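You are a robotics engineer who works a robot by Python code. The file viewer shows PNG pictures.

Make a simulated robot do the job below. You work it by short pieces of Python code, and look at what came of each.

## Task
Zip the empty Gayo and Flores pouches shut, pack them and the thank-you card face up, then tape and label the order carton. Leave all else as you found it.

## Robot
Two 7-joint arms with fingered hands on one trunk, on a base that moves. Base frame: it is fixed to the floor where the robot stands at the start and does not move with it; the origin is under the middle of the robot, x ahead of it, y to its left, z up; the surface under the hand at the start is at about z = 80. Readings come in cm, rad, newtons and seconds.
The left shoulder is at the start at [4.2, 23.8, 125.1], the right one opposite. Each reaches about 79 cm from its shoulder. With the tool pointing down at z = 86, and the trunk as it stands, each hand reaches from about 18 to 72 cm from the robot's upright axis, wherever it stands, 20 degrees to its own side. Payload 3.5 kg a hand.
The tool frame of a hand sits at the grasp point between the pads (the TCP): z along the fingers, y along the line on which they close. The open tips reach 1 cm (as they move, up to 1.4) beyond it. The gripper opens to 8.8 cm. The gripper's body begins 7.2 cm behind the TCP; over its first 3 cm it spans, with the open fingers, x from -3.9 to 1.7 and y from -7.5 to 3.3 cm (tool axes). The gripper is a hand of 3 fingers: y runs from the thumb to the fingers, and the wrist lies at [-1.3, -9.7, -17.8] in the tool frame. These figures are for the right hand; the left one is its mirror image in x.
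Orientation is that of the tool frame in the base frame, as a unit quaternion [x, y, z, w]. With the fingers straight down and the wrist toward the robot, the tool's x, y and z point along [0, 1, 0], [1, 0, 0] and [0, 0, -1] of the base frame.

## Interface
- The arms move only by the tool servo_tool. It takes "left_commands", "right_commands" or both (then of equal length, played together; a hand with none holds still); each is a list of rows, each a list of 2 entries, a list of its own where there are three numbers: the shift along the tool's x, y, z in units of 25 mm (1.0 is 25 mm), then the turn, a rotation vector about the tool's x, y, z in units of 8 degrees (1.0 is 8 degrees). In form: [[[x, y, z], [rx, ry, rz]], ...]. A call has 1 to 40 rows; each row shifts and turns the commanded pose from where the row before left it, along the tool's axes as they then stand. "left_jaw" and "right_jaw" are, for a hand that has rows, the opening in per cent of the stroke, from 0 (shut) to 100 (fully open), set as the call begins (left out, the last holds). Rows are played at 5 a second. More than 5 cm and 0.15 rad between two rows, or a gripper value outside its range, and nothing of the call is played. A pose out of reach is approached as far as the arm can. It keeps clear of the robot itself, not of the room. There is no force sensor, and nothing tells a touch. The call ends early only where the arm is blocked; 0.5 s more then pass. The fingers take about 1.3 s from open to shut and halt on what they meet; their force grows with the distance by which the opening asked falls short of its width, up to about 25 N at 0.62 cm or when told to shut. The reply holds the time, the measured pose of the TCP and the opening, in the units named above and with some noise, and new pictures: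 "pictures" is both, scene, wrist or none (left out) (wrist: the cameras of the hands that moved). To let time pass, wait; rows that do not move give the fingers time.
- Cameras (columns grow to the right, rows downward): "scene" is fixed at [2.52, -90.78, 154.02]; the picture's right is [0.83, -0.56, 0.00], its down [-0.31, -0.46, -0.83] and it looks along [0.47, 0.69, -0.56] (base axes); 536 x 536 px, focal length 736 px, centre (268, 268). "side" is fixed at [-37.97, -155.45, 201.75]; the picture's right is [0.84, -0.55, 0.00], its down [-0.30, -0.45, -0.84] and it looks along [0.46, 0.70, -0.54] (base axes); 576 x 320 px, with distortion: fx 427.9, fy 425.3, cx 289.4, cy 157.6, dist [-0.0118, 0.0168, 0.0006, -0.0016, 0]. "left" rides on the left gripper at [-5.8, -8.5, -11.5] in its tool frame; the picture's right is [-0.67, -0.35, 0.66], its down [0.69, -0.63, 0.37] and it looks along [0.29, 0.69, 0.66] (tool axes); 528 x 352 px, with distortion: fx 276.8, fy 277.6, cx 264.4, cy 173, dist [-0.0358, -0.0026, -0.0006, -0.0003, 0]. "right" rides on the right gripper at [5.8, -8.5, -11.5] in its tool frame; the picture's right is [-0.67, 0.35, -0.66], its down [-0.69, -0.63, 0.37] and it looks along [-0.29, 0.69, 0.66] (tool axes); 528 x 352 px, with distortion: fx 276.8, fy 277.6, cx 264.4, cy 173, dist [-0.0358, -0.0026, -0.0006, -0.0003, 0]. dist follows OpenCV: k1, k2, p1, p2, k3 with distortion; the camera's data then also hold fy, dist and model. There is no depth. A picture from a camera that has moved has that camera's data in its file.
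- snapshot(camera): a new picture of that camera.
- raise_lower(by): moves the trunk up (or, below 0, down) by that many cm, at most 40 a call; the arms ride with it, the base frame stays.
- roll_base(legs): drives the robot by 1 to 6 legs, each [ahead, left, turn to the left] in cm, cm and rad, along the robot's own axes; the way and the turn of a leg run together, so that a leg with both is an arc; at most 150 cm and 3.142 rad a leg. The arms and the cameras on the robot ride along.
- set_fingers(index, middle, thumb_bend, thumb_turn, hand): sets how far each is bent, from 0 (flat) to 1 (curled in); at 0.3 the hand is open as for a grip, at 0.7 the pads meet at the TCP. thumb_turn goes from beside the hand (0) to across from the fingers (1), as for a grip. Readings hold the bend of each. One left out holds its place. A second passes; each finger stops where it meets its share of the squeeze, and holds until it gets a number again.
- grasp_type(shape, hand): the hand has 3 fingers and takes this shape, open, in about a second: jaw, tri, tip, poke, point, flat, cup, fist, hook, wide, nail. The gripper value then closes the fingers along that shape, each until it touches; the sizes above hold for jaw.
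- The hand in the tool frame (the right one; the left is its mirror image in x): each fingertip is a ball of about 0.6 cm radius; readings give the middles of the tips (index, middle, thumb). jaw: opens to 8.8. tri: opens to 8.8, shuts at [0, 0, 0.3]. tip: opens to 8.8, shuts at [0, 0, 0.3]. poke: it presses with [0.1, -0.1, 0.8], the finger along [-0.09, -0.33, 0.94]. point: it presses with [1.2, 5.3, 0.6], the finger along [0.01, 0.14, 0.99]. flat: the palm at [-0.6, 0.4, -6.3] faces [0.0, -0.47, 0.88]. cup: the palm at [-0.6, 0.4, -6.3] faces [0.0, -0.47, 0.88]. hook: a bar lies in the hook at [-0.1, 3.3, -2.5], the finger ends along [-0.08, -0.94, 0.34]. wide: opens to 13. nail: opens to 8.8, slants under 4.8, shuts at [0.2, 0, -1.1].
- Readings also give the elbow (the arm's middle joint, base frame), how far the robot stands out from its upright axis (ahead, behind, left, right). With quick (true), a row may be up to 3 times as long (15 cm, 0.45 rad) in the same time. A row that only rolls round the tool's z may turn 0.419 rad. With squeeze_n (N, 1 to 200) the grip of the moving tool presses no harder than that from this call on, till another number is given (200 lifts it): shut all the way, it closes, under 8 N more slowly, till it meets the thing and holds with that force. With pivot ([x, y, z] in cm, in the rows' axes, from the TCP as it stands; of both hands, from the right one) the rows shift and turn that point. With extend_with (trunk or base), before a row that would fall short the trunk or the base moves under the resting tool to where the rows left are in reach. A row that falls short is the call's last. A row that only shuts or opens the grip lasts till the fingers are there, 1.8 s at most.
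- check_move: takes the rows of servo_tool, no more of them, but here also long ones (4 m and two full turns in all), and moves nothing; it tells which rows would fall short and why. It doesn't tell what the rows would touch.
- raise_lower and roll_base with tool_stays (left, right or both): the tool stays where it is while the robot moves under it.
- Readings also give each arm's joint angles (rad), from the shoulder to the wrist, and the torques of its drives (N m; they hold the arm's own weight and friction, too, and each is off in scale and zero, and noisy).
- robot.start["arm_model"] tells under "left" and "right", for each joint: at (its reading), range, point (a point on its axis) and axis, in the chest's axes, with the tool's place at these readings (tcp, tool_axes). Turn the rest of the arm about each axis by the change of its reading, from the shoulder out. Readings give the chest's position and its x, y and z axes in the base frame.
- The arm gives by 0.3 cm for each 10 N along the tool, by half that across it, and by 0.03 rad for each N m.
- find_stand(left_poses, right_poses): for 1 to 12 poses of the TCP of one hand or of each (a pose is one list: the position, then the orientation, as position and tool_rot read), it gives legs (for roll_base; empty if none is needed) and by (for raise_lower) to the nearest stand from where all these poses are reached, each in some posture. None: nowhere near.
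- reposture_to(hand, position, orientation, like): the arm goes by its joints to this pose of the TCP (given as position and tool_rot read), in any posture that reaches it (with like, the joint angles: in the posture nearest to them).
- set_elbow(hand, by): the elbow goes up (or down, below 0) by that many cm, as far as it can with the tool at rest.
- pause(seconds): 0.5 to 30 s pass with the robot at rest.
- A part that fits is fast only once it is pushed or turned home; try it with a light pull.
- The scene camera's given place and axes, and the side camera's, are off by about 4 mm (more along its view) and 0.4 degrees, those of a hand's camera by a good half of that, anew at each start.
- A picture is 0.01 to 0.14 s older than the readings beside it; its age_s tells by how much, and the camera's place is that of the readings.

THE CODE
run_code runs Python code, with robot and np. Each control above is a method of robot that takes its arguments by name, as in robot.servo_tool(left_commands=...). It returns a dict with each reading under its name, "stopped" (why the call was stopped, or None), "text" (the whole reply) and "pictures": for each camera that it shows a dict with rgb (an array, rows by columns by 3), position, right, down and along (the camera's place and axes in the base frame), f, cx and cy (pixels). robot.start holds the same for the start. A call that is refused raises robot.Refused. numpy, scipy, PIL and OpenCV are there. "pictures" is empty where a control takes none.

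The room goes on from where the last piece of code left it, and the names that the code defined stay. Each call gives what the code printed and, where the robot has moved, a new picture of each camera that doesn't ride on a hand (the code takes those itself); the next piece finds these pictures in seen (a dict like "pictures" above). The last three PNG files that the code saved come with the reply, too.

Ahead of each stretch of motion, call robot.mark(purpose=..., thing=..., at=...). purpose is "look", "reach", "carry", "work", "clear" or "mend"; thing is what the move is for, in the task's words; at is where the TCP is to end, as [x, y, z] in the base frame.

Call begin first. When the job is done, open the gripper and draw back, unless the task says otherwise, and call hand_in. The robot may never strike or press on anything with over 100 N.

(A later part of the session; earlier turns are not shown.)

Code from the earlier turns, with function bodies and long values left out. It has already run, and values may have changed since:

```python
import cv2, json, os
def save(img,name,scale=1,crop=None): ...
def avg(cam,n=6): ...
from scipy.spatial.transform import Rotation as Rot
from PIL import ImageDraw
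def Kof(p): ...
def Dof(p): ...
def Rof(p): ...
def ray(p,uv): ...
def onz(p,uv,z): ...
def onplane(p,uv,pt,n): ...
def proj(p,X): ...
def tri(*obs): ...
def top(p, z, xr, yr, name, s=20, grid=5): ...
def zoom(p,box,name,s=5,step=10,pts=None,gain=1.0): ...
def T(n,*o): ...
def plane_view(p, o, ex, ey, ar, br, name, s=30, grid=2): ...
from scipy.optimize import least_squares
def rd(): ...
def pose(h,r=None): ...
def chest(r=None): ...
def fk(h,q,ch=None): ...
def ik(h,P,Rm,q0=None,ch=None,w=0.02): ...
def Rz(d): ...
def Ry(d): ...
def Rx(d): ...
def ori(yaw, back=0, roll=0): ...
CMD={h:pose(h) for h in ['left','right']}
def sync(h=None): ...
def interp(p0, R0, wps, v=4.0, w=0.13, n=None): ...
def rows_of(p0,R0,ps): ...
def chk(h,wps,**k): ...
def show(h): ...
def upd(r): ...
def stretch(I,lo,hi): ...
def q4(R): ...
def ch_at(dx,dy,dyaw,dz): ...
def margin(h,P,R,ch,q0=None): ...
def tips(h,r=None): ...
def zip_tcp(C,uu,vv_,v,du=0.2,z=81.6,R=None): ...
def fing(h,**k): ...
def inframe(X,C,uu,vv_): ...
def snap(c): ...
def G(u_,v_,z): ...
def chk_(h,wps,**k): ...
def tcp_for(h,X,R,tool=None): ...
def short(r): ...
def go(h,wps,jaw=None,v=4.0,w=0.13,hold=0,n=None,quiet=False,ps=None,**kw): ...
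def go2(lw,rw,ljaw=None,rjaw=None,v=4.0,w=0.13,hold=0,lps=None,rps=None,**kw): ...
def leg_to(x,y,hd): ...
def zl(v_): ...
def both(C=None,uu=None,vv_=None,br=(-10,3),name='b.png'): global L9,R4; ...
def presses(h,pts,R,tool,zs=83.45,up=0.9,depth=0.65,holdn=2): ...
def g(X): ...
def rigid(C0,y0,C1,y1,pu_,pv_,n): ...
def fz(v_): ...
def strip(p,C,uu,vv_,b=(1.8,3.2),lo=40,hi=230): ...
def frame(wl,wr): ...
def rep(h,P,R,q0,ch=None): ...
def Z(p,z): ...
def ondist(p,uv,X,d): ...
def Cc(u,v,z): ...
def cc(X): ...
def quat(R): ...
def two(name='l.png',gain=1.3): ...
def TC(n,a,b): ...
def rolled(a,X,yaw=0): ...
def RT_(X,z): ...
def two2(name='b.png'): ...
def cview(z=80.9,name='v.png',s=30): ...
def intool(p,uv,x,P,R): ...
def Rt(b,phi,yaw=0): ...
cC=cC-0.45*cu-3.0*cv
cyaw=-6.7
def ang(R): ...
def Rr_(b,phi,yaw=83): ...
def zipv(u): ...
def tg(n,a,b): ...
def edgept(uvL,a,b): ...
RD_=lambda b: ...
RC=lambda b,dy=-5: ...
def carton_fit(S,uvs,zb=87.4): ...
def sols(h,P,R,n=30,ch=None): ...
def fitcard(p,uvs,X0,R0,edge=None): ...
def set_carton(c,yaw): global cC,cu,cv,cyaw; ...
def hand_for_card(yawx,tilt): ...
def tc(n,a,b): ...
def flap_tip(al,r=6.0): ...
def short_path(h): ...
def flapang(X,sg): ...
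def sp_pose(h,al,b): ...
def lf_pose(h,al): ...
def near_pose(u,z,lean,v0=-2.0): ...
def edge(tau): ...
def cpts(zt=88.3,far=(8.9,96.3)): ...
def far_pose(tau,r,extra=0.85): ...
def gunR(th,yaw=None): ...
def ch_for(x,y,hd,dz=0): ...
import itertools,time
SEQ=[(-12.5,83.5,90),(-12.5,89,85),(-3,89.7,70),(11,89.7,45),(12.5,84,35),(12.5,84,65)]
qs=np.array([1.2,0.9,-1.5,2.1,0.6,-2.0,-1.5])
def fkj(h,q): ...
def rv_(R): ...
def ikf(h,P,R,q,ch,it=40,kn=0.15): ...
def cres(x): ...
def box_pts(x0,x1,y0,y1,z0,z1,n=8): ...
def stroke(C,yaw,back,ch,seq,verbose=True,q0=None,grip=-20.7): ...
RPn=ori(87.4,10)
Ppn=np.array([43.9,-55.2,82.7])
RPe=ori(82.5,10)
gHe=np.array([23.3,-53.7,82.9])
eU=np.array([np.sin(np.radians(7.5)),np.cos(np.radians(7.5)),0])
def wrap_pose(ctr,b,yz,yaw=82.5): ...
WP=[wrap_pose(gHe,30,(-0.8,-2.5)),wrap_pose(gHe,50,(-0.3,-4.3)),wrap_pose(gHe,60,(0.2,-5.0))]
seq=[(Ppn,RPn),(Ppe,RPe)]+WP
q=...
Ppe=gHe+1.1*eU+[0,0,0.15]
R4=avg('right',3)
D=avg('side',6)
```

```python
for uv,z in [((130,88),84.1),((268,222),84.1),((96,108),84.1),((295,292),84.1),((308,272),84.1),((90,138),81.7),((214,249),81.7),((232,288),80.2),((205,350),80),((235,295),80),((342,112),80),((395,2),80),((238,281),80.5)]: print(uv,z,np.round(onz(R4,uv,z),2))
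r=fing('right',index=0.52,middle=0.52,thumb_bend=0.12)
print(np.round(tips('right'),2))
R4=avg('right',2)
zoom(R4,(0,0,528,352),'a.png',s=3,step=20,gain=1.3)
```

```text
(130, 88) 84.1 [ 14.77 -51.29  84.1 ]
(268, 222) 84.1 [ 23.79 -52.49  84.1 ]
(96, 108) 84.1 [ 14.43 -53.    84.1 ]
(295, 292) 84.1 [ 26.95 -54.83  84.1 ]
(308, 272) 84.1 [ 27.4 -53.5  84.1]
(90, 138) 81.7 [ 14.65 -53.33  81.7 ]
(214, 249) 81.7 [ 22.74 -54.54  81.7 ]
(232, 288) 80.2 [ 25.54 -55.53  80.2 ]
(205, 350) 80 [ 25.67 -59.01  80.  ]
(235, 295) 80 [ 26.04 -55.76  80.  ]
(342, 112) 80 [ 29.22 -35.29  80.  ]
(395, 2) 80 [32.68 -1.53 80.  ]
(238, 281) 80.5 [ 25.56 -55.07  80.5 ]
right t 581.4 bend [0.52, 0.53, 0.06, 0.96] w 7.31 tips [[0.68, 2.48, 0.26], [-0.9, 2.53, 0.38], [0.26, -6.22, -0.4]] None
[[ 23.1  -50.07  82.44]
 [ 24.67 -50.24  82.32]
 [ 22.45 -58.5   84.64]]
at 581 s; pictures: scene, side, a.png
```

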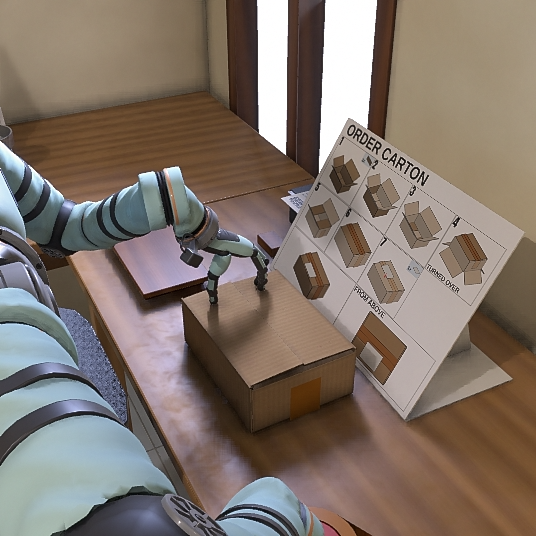

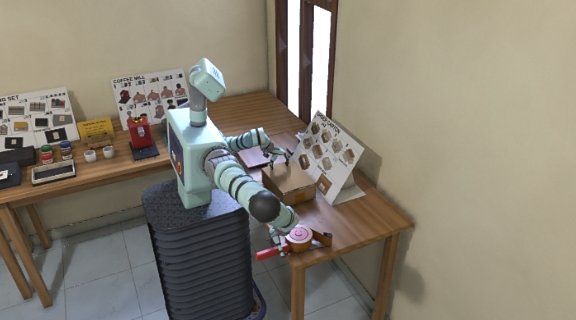

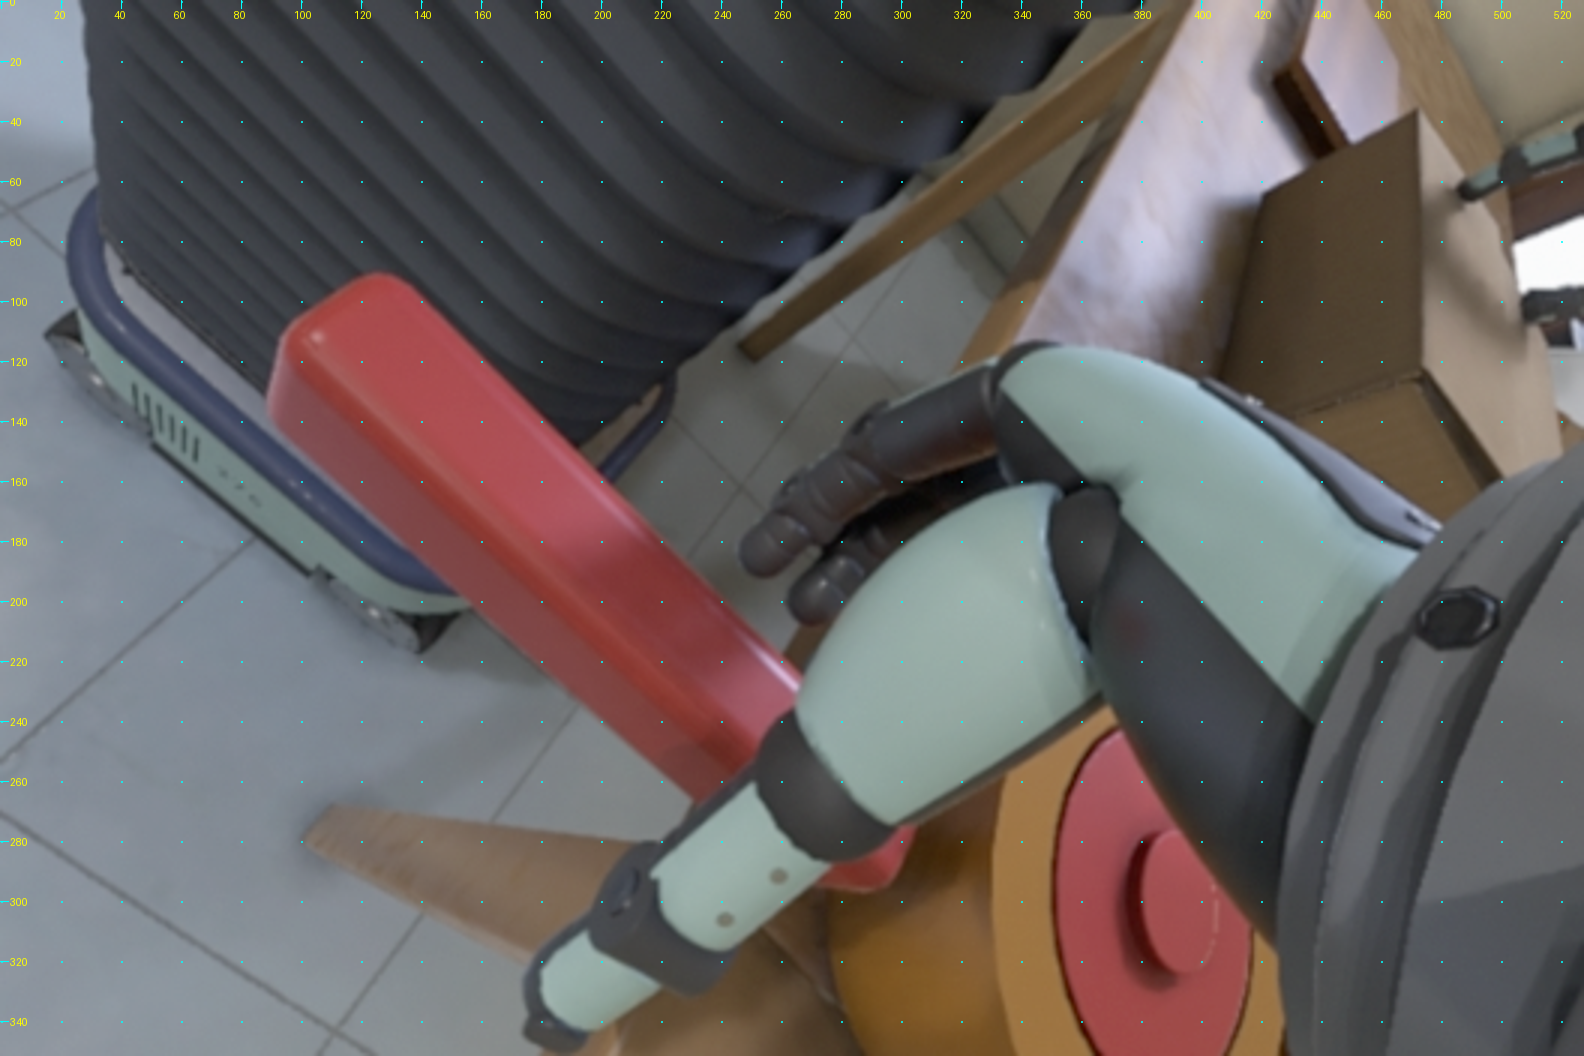

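```python
gHe=np.array([23.0,-53.5,82.9])
WP=[wrap_pose(gHe,28,(-0.6,-2.0),82)+(1.2,),wrap_pose(gHe,46,(-0.2,-3.8),82)+(1.2,),wrap_pose(gHe,58,(0.15,-4.8),82)+(0.9,)]
robot.mark(purpose='reach',thing='tape gun',at=[round(float(x),1) for x in WP[-1][0]])
r=go('right',WP)
R4=avg('right',3); D=avg('side',6)
P,R=pose('right')
def hbox(ctr,F,U,f0=-8.5,f1=4.1):
    N=np.cross(F,U); return np.array([ctr+f*F+a*U+b*N for f in np.linspace(f0,f1,7) for a in(-1.05,1.05) for b in(-1.4,1.4)])
eF=np.array([np.cos(np.radians(8)),-np.sin(np.radians(8)),0]); eU=np.cross([0,0,1],eF)
zoom(R4,(0,0,528,352),'a.png',s=3,step=20,gain=1.3,pts=hbox(gHe,eF,eU))
zoom(D,(240,190,350,290),'c.png',s=10,step=10,gain=1.3)
```

```text
right t 583.4 pos [ 22.57 -57.52  80.5 ] err [0.15 0.09 0.02] rot err deg [ 0.19  0.01 -0.01] w 7.4 bend [0.52, 0.53, 0.04, 0.96] tips [[0.54, 2.61, 0.34], [-0.9, 2.53, 0.38], [0.11, -6.17, -0.37]] 
  q [0.29, 1.354, -1.052, 2.44, 1.243, -1.936, 0.328] tq [3.44, 4.96, 3.54, 3.54, 0.02, -0.11, -0.04] elbow [11.88, -70.44, 109.85] stopped None
at 583 s; pictures: scene, side, a.png, c.png
```

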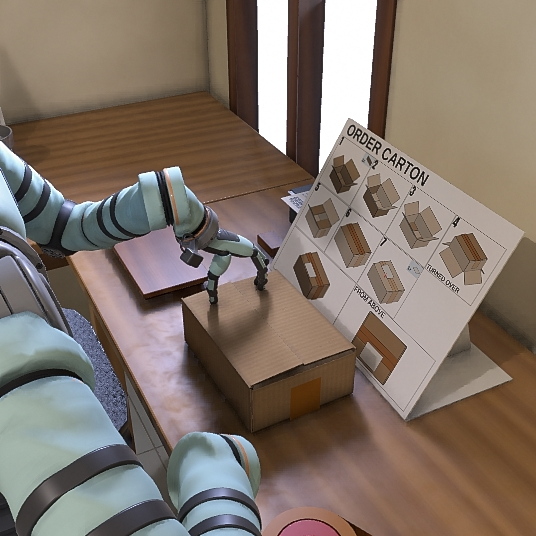

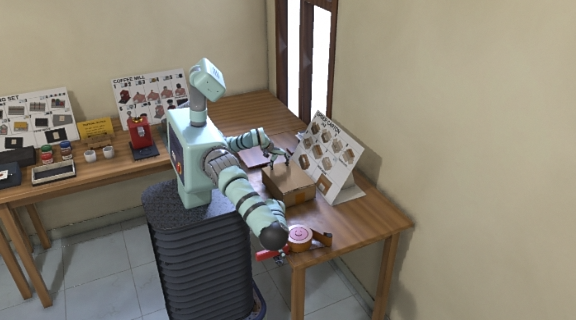

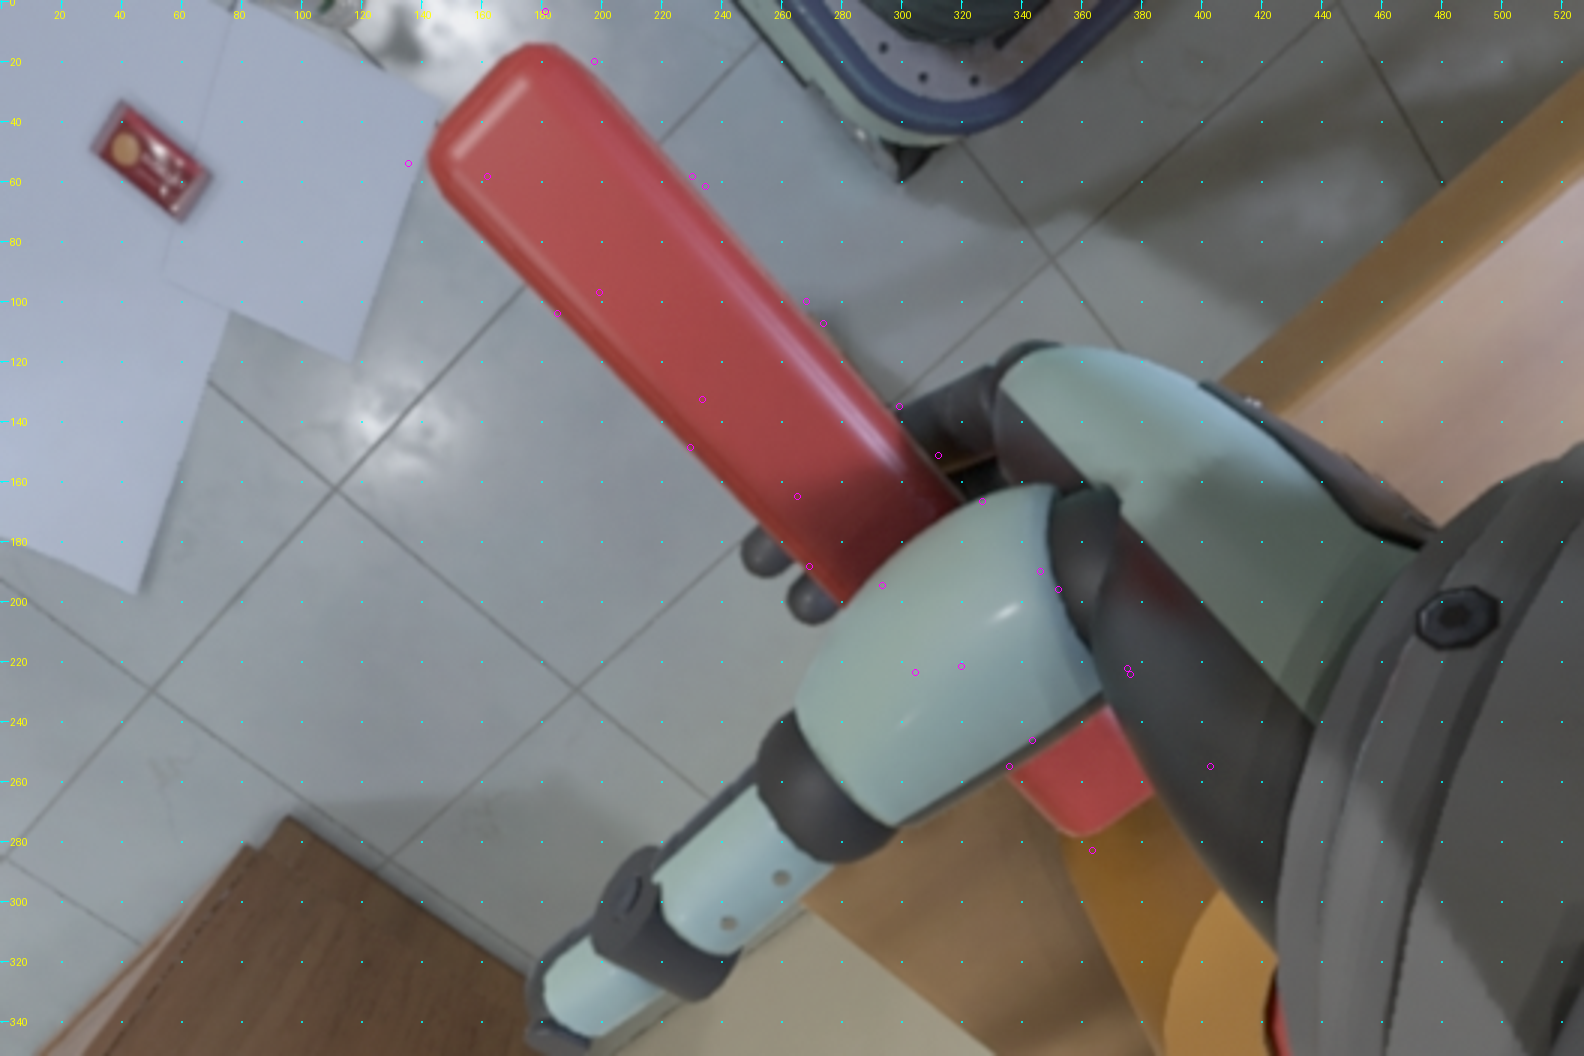

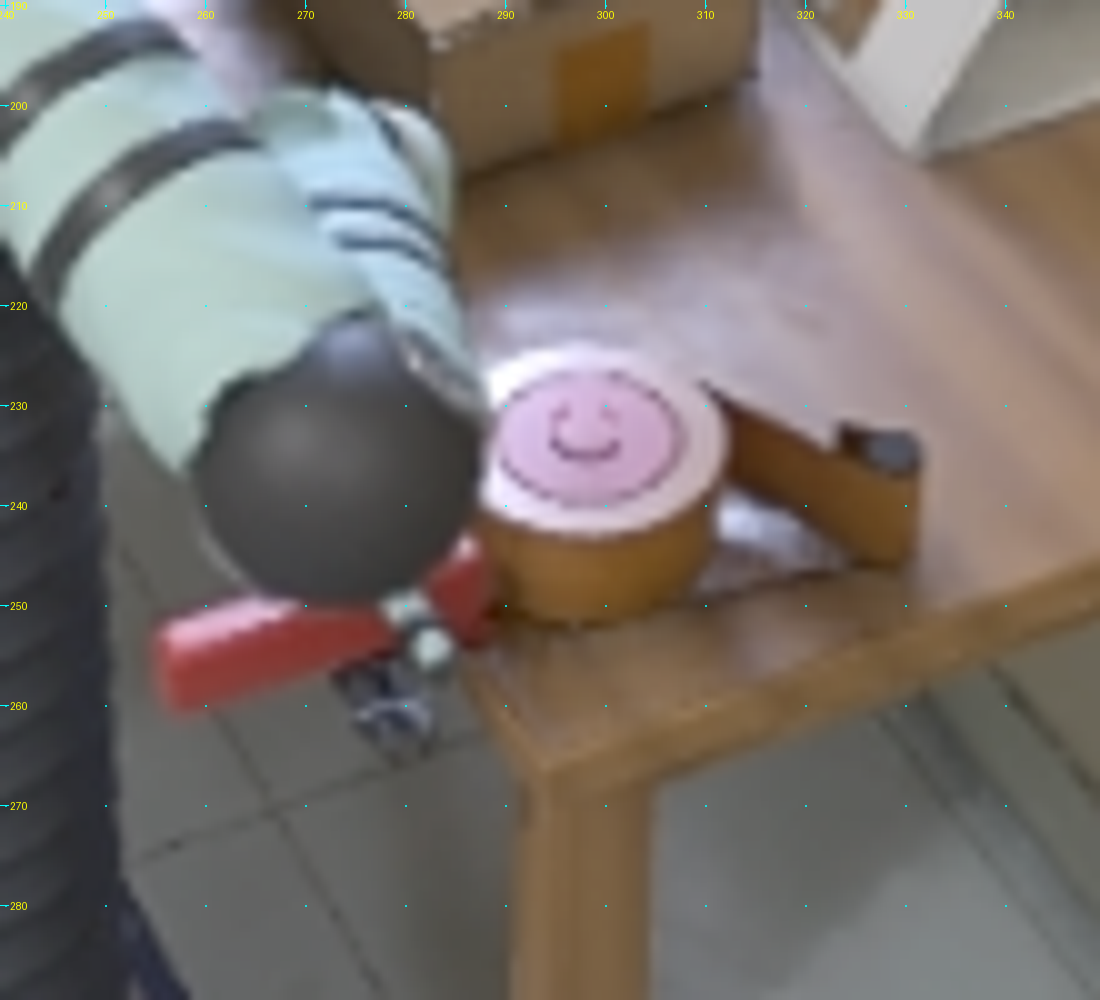

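```python
r=fing('right',index=1.0,middle=1.0)
show('right')
R4=avg('right',3); D=avg('side',6)
zoom(R4,(0,0,528,352),'a.png',s=3,step=20,gain=1.3,pts=hbox(gHe,eF,eU))
zoom(D,(240,190,350,290),'c.png',s=10,step=10,gain=1.3)
```

```text
right t 584.6 bend [0.82, 0.84, 0.05, 0.97] w 3.47 tips [[0.17, -1.47, -1.54], [-0.87, -1.26, -2.11], [0.13, -6.31, -0.39]] None
right t 584.6 pos [ 22.55 -57.53  80.46] err [ 0.13  0.08 -0.02] rot err deg [-0.06  0.07 -0.17] w 3.47 bend [0.82, 0.84, 0.05, 0.97] tips [[0.17, -1.47, -1.54], [-0.87, -1.26, -2.11], [0.13, -6.31, -0.39]] 
  q [0.29, 1.353, -1.052, 2.44, 1.243, -1.939, 0.33] tq [3.01, 5.35, 4.1, 4.3, -0.19, -0.17, -0.08] elbow [11.88, -70.44, 109.85] stopped None
at 585 s; pictures: scene, side, a.png, c.png
```

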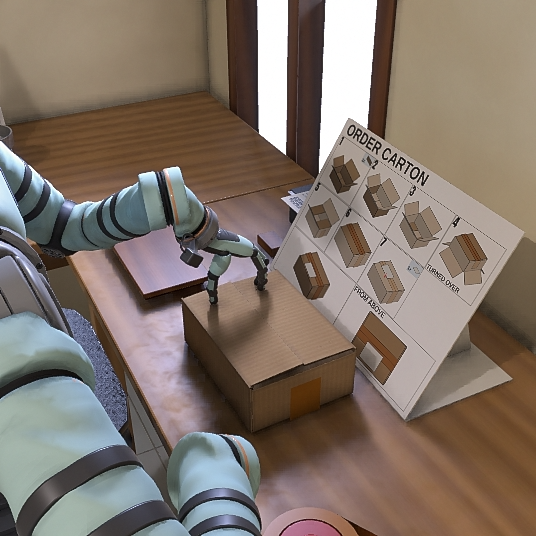

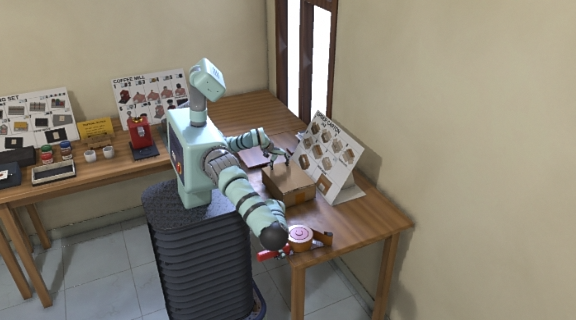

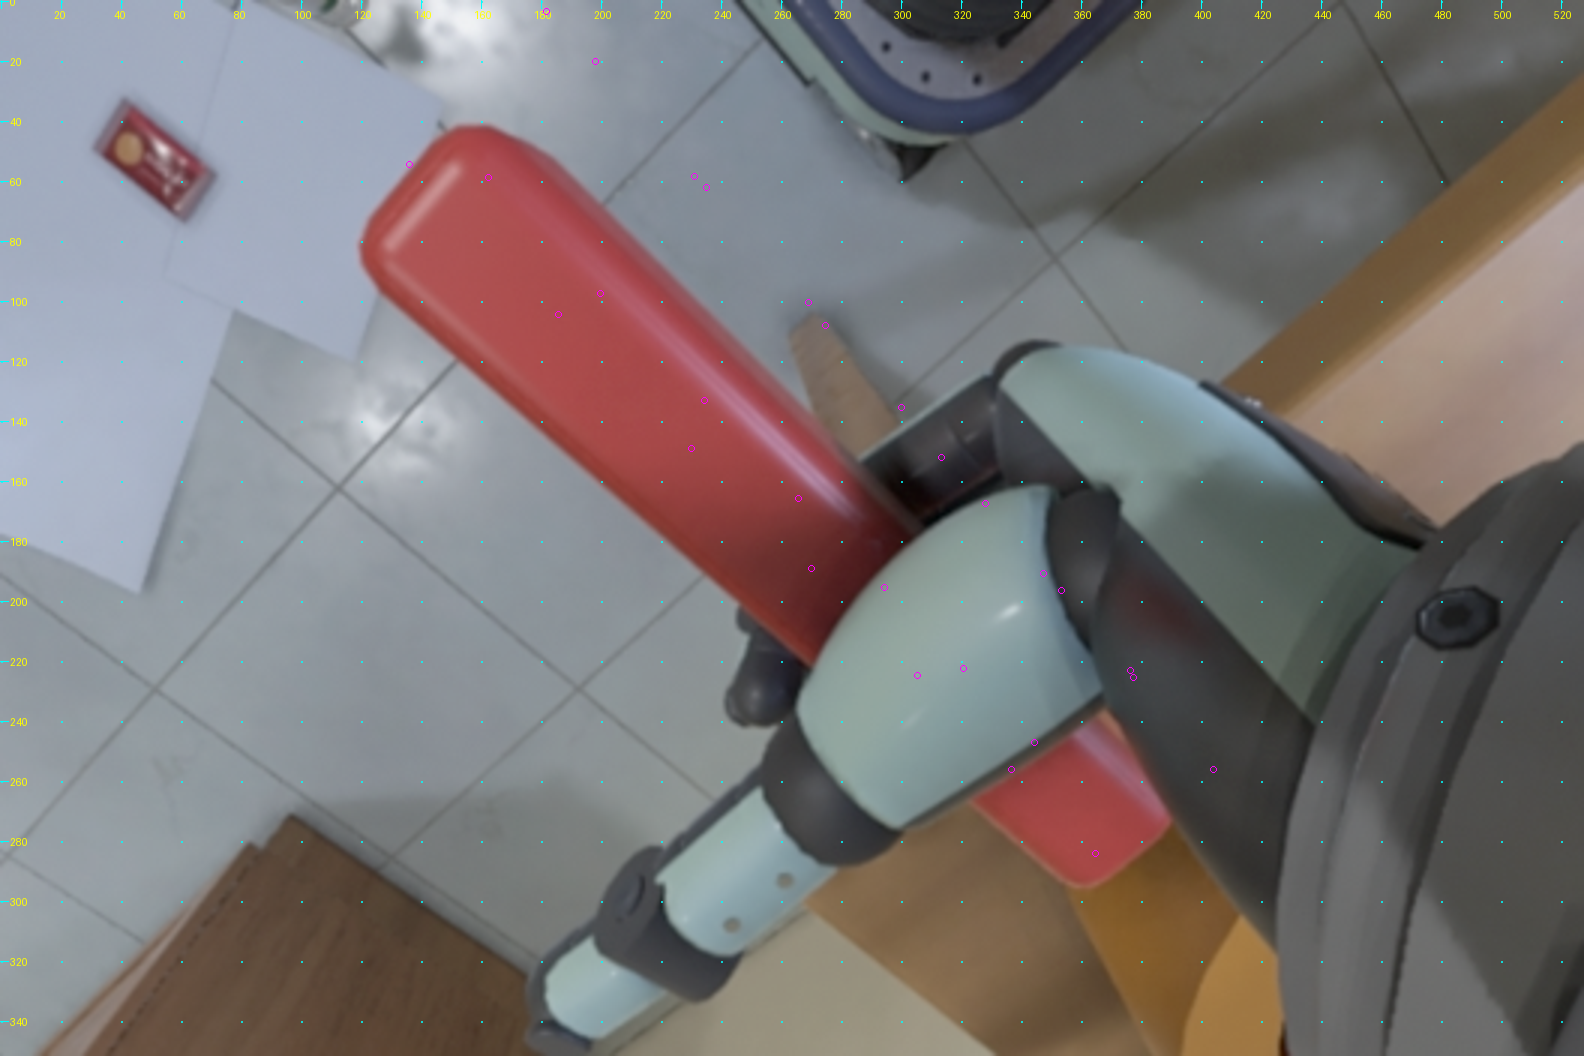

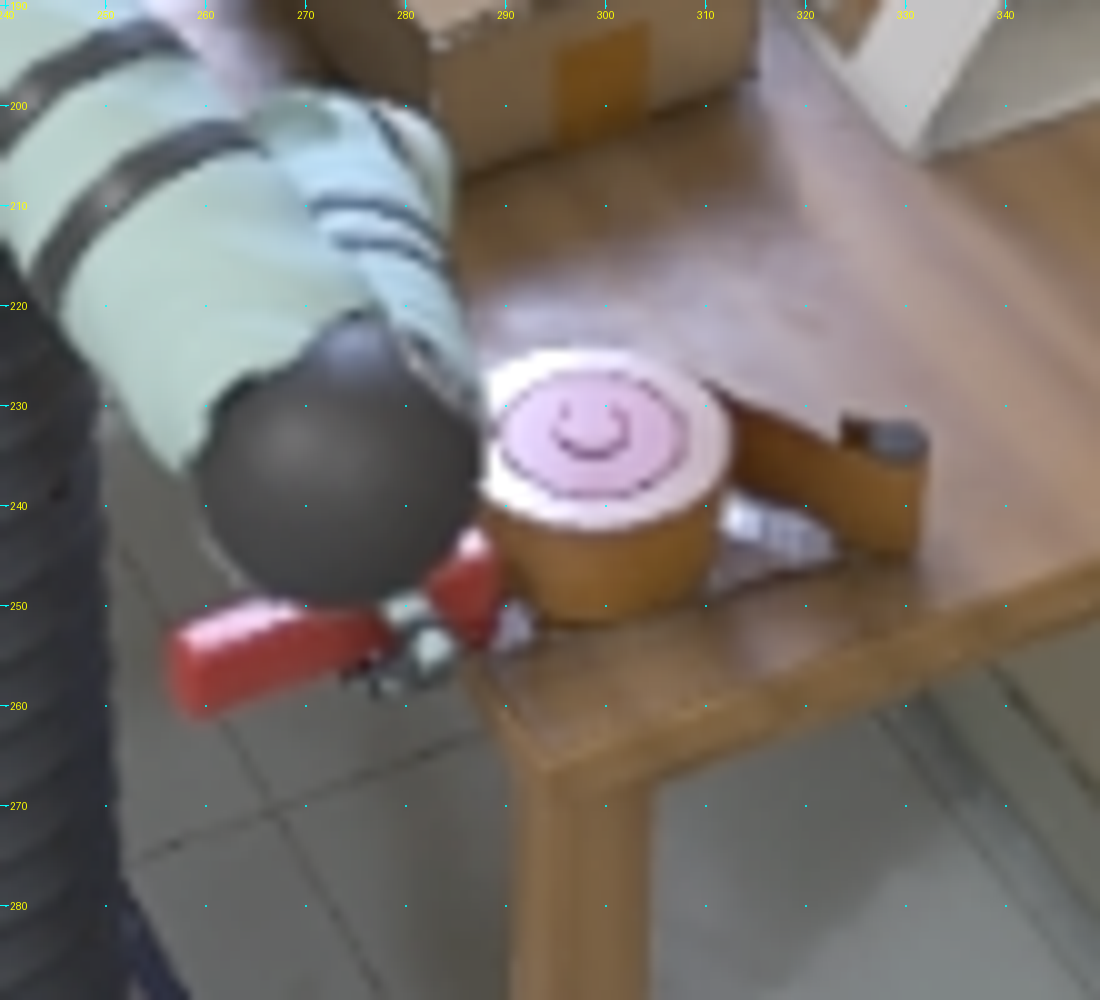

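```python
from scipy.spatial import ConvexHull
def fib(n):
    i=np.arange(n)+.5; ph=np.arccos(1-2*i/n); th=np.pi*(1+5**.5)*i
    return np.c_[np.cos(th)*np.sin(ph),np.sin(th)*np.sin(ph),np.cos(ph)]
SPH=fib(150)
def red_edges(p,roi):
    im=cv2.GaussianBlur(p['rgb'].astype(np.float32),(0,0),0.7); r_,g_,b_=im[...,0],im[...,1],im[...,2]
    sc=(r_-g_)/(r_+10)-0.5*np.maximum(g_-b_-6,0)/(r_+10)*2
    m=(cv2.resize(sc,None,fx=3,fy=3,interpolation=cv2.INTER_LINEAR)>0.24).astype(np.uint8)
    m=cv2.morphologyEx(m,cv2.MORPH_CLOSE,np.ones((13,13),np.uint8))
    cs,_=cv2.findContours(m,cv2.RETR_EXTERNAL,cv2.CHAIN_APPROX_NONE); cs=[c for c in cs if cv2.contourArea(c)>9*500]
    pts=np.vstack([c[::9,0] for c in cs]); pts=(pts+.5)/3-.5
    keep=np.zeros(len(pts),bool)
    for poly in roi: keep|=np.array([cv2.pointPolygonTest(np.array(poly,np.float32),(float(x),float(y)),False)>=0 for x,y in pts])
    return pts[keep&(pts[:,1]>2)&(pts[:,0]>2)]
HD=[12.6,2.1,2.8,0.45]
def hull_res(p,pts,c,G,dims):
    L_,W_,H_,r_=dims
    cs=np.array([[a*(L_/2-r_),b*(W_/2-r_),d*(H_/2-r_)] for a in(-1,1) for b in(-1,1) for d in(-1,1)])
    X=(cs[:,None]+r_*SPH[None]).reshape(-1,3)@G.T+c
    d=X-np.array(p['position']); Rc=np.array([p['right'],p['down'],p['along']]); d=d@Rc.T
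    uv=d[:,:2]/d[:,2:]; eq=ConvexHull(uv).equations
    o=np.array([Rc@ray(p,q)[1] if isinstance(ray(p,q),tuple) else Rc@ray(p,q) for q in pts]) if not hasattr(hull_res,'c') or hull_res.c[0] is not pts else hull_res.c[1]
    hull_res.c=(pts,o); o=o[:,:2]/o[:,2:]
    return 277*np.max(o@eq[:,:2].T+eq[:,2],1)
ROI=[[(100,0),(330,0),(330,110),(280,140),(240,195),(60,200)],[(335,268),(380,255),(388,272),(372,305),(330,290)]]
def fit_handle(p,c0,G0,roi=ROI,dims=None,prior=(1.0,0.15)):
    pts=red_edges(p,roi); dims=dims or HD
    f=lambda x:np.r_[hull_res(p,pts,c0+x[:3],G0@Rot.from_rotvec(x[3:]).as_matrix(),dims),x[:3]/prior[0],x[3:]/prior[1]]
    s=least_squares(f,np.zeros(6),loss='soft_l1',f_scale=1.0,diff_step=None,x_scale=[1,1,1,.1,.1,.1])
    return c0+s.x[:3],G0@Rot.from_rotvec(s.x[3:]).as_matrix(),np.sqrt(np.mean(s.fun[:-6]**2)),pts
G0=np.array([eF,eU,[0,0,1]]).T; c0=gHe-2.2*eF
c,G,rms,pts=fit_handle(R4,c0,G0)
P,R=pose('right')
print(np.round(c,2),np.round(np.degrees(Rot.from_matrix(G0.T@G).as_rotvec()),1),rms,len(pts))
ct=R.T@(c-P); Gt=R.T@G; print('tool: axis at x=0',np.round(ct-Gt[:,0]*ct[0]/Gt[0,0],2),'\n',np.round(Gt,2))
I=zoom(R4,(80,0,420,320),None,s=4,step=20,gain=1.3,pts=np.array([c+G@[f,a,b] for f in np.linspace(-6.3,6.3,7) for a in(-1.05,1.05) for b in(-1.4,1.4)]))
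d=ImageDraw.Draw(I)
for u,v in pts: d.point([((u-80+.5)*4+i,(v+.5)*4+j) for i in(0,1) for j in(0,1)],fill=(0,255,0))
I.save('a.png')
```

```text
[ 20.8  -54.09  83.52] [-0.5 -0.6  2.8] 0.4049801929988537 118
tool: axis at x=0 [ 0.   -0.88 -4.4 ] 
 [[-1.    0.05  0.01]
 [ 0.02  0.54 -0.84]
 [-0.05 -0.84 -0.54]]
at 585 s; pictures: a.png
```

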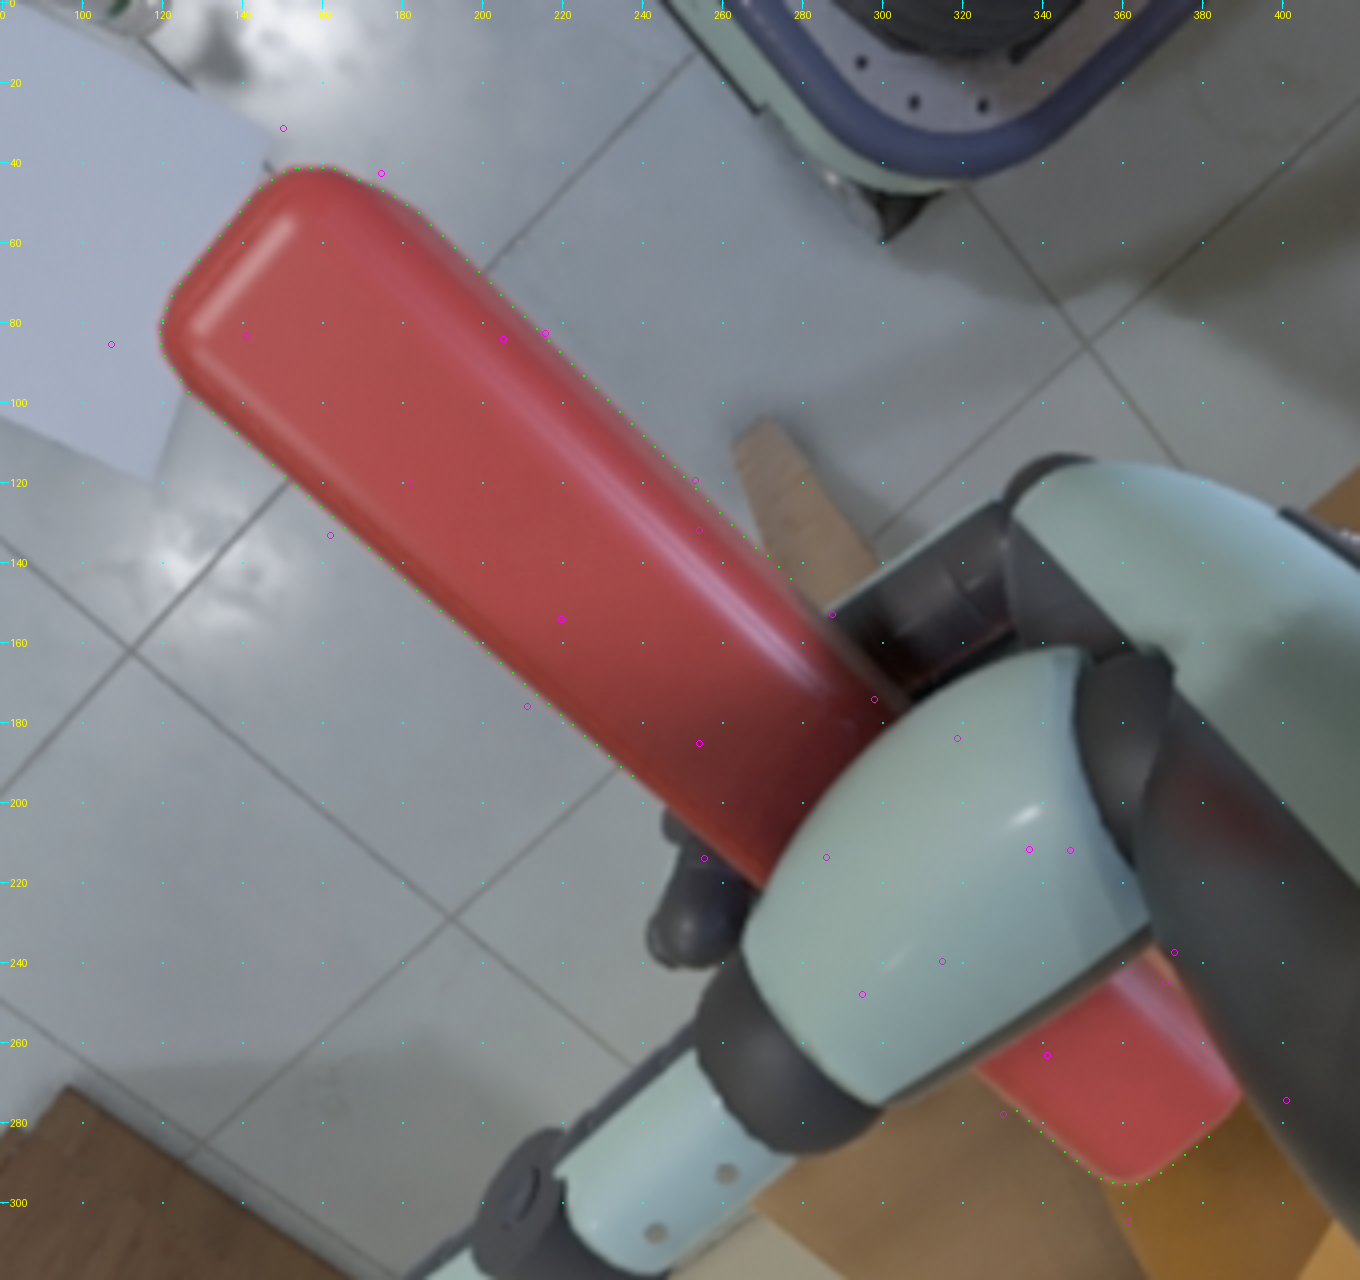

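```python
r=fing('right',index=0.765,middle=0.765)
P,R=CMD['right']
r=go('right',[(P-1.35*eU+[0,0,-0.2],R,0.5)])
R4=avg('right',2)
def hfit(p,verbose=True):
    global ct,Gt
    P,R=pose('right')
    c,G,rms,pts=fit_handle(p,P+R@ct,R@Gt)
    ct=R.T@(c-P); Gt=R.T@G
    if verbose: print('rms %.2f n %d'%(rms,len(pts)),'axis at x=0',np.round(ct-Gt[:,0]*ct[0]/Gt[0,0],2),'ctr x %.2f'%ct[0],'F',np.round(Gt[:,0],3),'b_eff %.1f'%np.degrees(np.arctan2(-Gt[2,1],Gt[1,1])))
    return c,G
c,G=hfit(R4); print(np.round(c,2))
zoom(R4,(80,0,420,320),'a.png',s=3,step=20,gain=1.3)
```

```text
right t 585.9 bend [0.77, 0.76, 0.17, 0.97] w 3.5 tips [[0.29, -1.12, -0.56], [-0.97, -0.36, -0.54], [0.03, -6.01, -0.33]] None
right t 587.0 pos [ 22.34 -58.87  80.22] err [ 0.11  0.08 -0.06] rot err deg [-0.06  0.02 -0.01] w 3.82 bend [0.76, 0.76, 0.17, 0.96] tips [[0.39, -0.79, -0.38], [-0.97, -0.36, -0.54], [-0.04, -6.03, -0.32]] 
  q [0.267, 1.395, -1.038, 2.423, 1.208, -1.861, 0.267] tq [3.0, 5.92, 4.2, 4.14, -0.17, -0.2, -0.09] elbow [11.42, -71.01, 110.83] stopped None
rms 0.41 n 113 axis at x=0 [ 0.   -0.9  -4.38] ctr x 1.99 F [-0.99  0.06 -0.12] b_eff 58.8
[ 20.79 -55.64  83.27]
at 587 s; pictures: scene, side, a.png
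```

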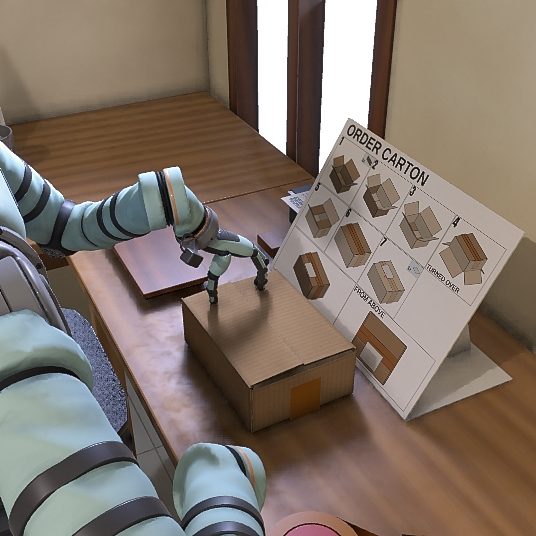

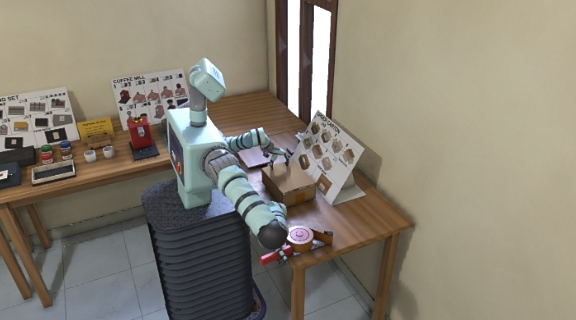

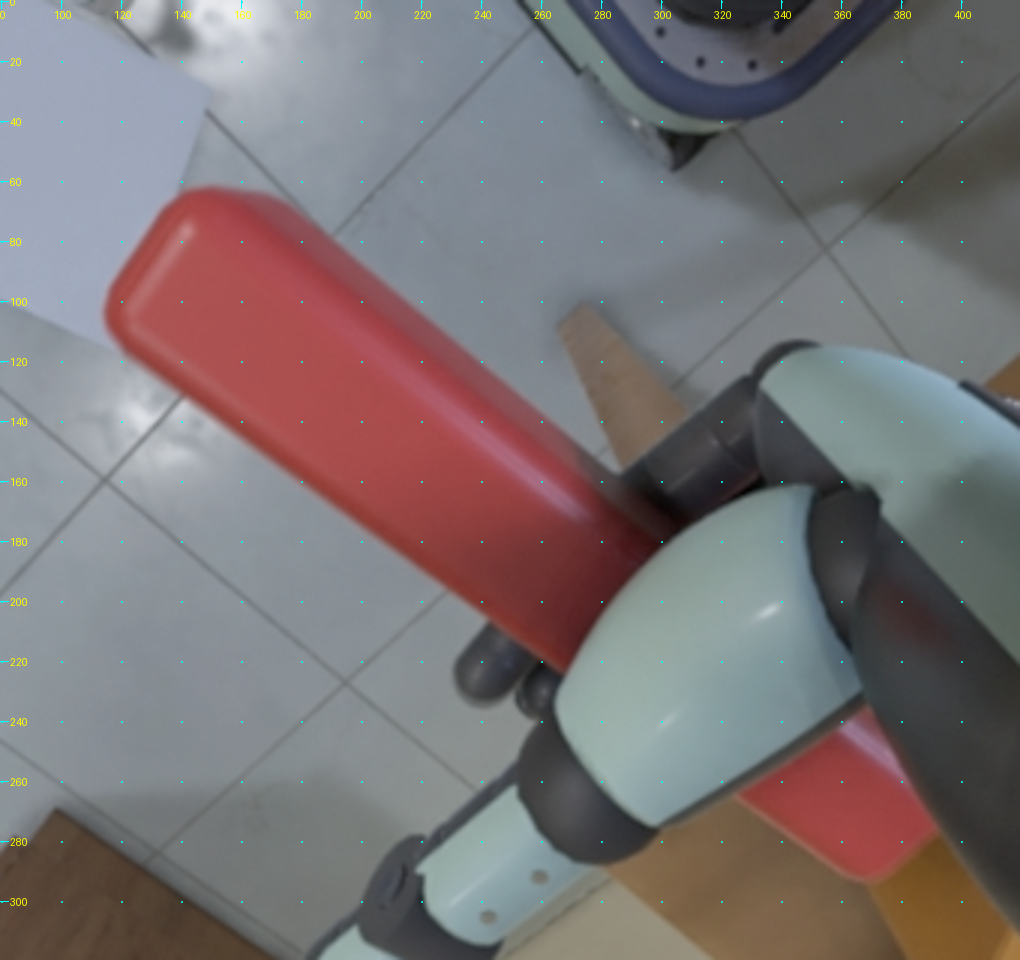

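```python
r=fing('right',index=1.0,middle=1.0)
r=fing('right',thumb_bend=0.95)
show('right')
R4=avg('right',3); c,G=hfit(R4); print(np.round(c,2),np.round(G,2))
D=avg('side',6)
zoom(R4,(80,0,420,320),'a.png',s=3,step=20,gain=1.3)
zoom(D,(240,190,350,290),'c.png',s=10,step=10,gain=1.3)
```

```text
right t 588.5 bend [0.76, 0.93, 0.23, 0.94] w 3.94 tips [[0.54, -0.48, -0.4], [-0.71, -1.87, -3.62], [0.66, -5.84, -0.14]] None
right t 589.5 bend [0.75, 0.94, 0.36, 0.91] w 2.58 tips [[0.58, -0.24, -0.41], [-0.76, -1.94, -3.73], [1.16, -4.14, 0.32]] None
right t 589.5 pos [ 22.3  -58.92  80.23] err [ 0.07  0.03 -0.05] rot err deg [0.1  0.17 0.04] w 2.58 bend [0.75, 0.94, 0.36, 0.91] tips [[0.58, -0.24, -0.41], [-0.76, -1.94, -3.73], [1.16, -4.14, 0.32]] 
  q [0.267, 1.396, -1.038, 2.421, 1.21, -1.861, 0.265] tq [3.46, 5.32, 4.42, 3.75, -0.2, -0.27, 0.02] elbow [11.45, -70.88, 110.79] stopped None
rms 0.44 n 114 axis at x=0 [ 0.   -0.56 -4.9 ] ctr x 2.19 F [-1.    0.02 -0.07] b_eff 57.2
[ 20.65 -54.96  83.27] [[ 1.    0.07 -0.02]
 [-0.07  1.    0.01]
 [ 0.02 -0.01  1.  ]]
at 590 s; pictures: scene, side, a.png, c.png
```

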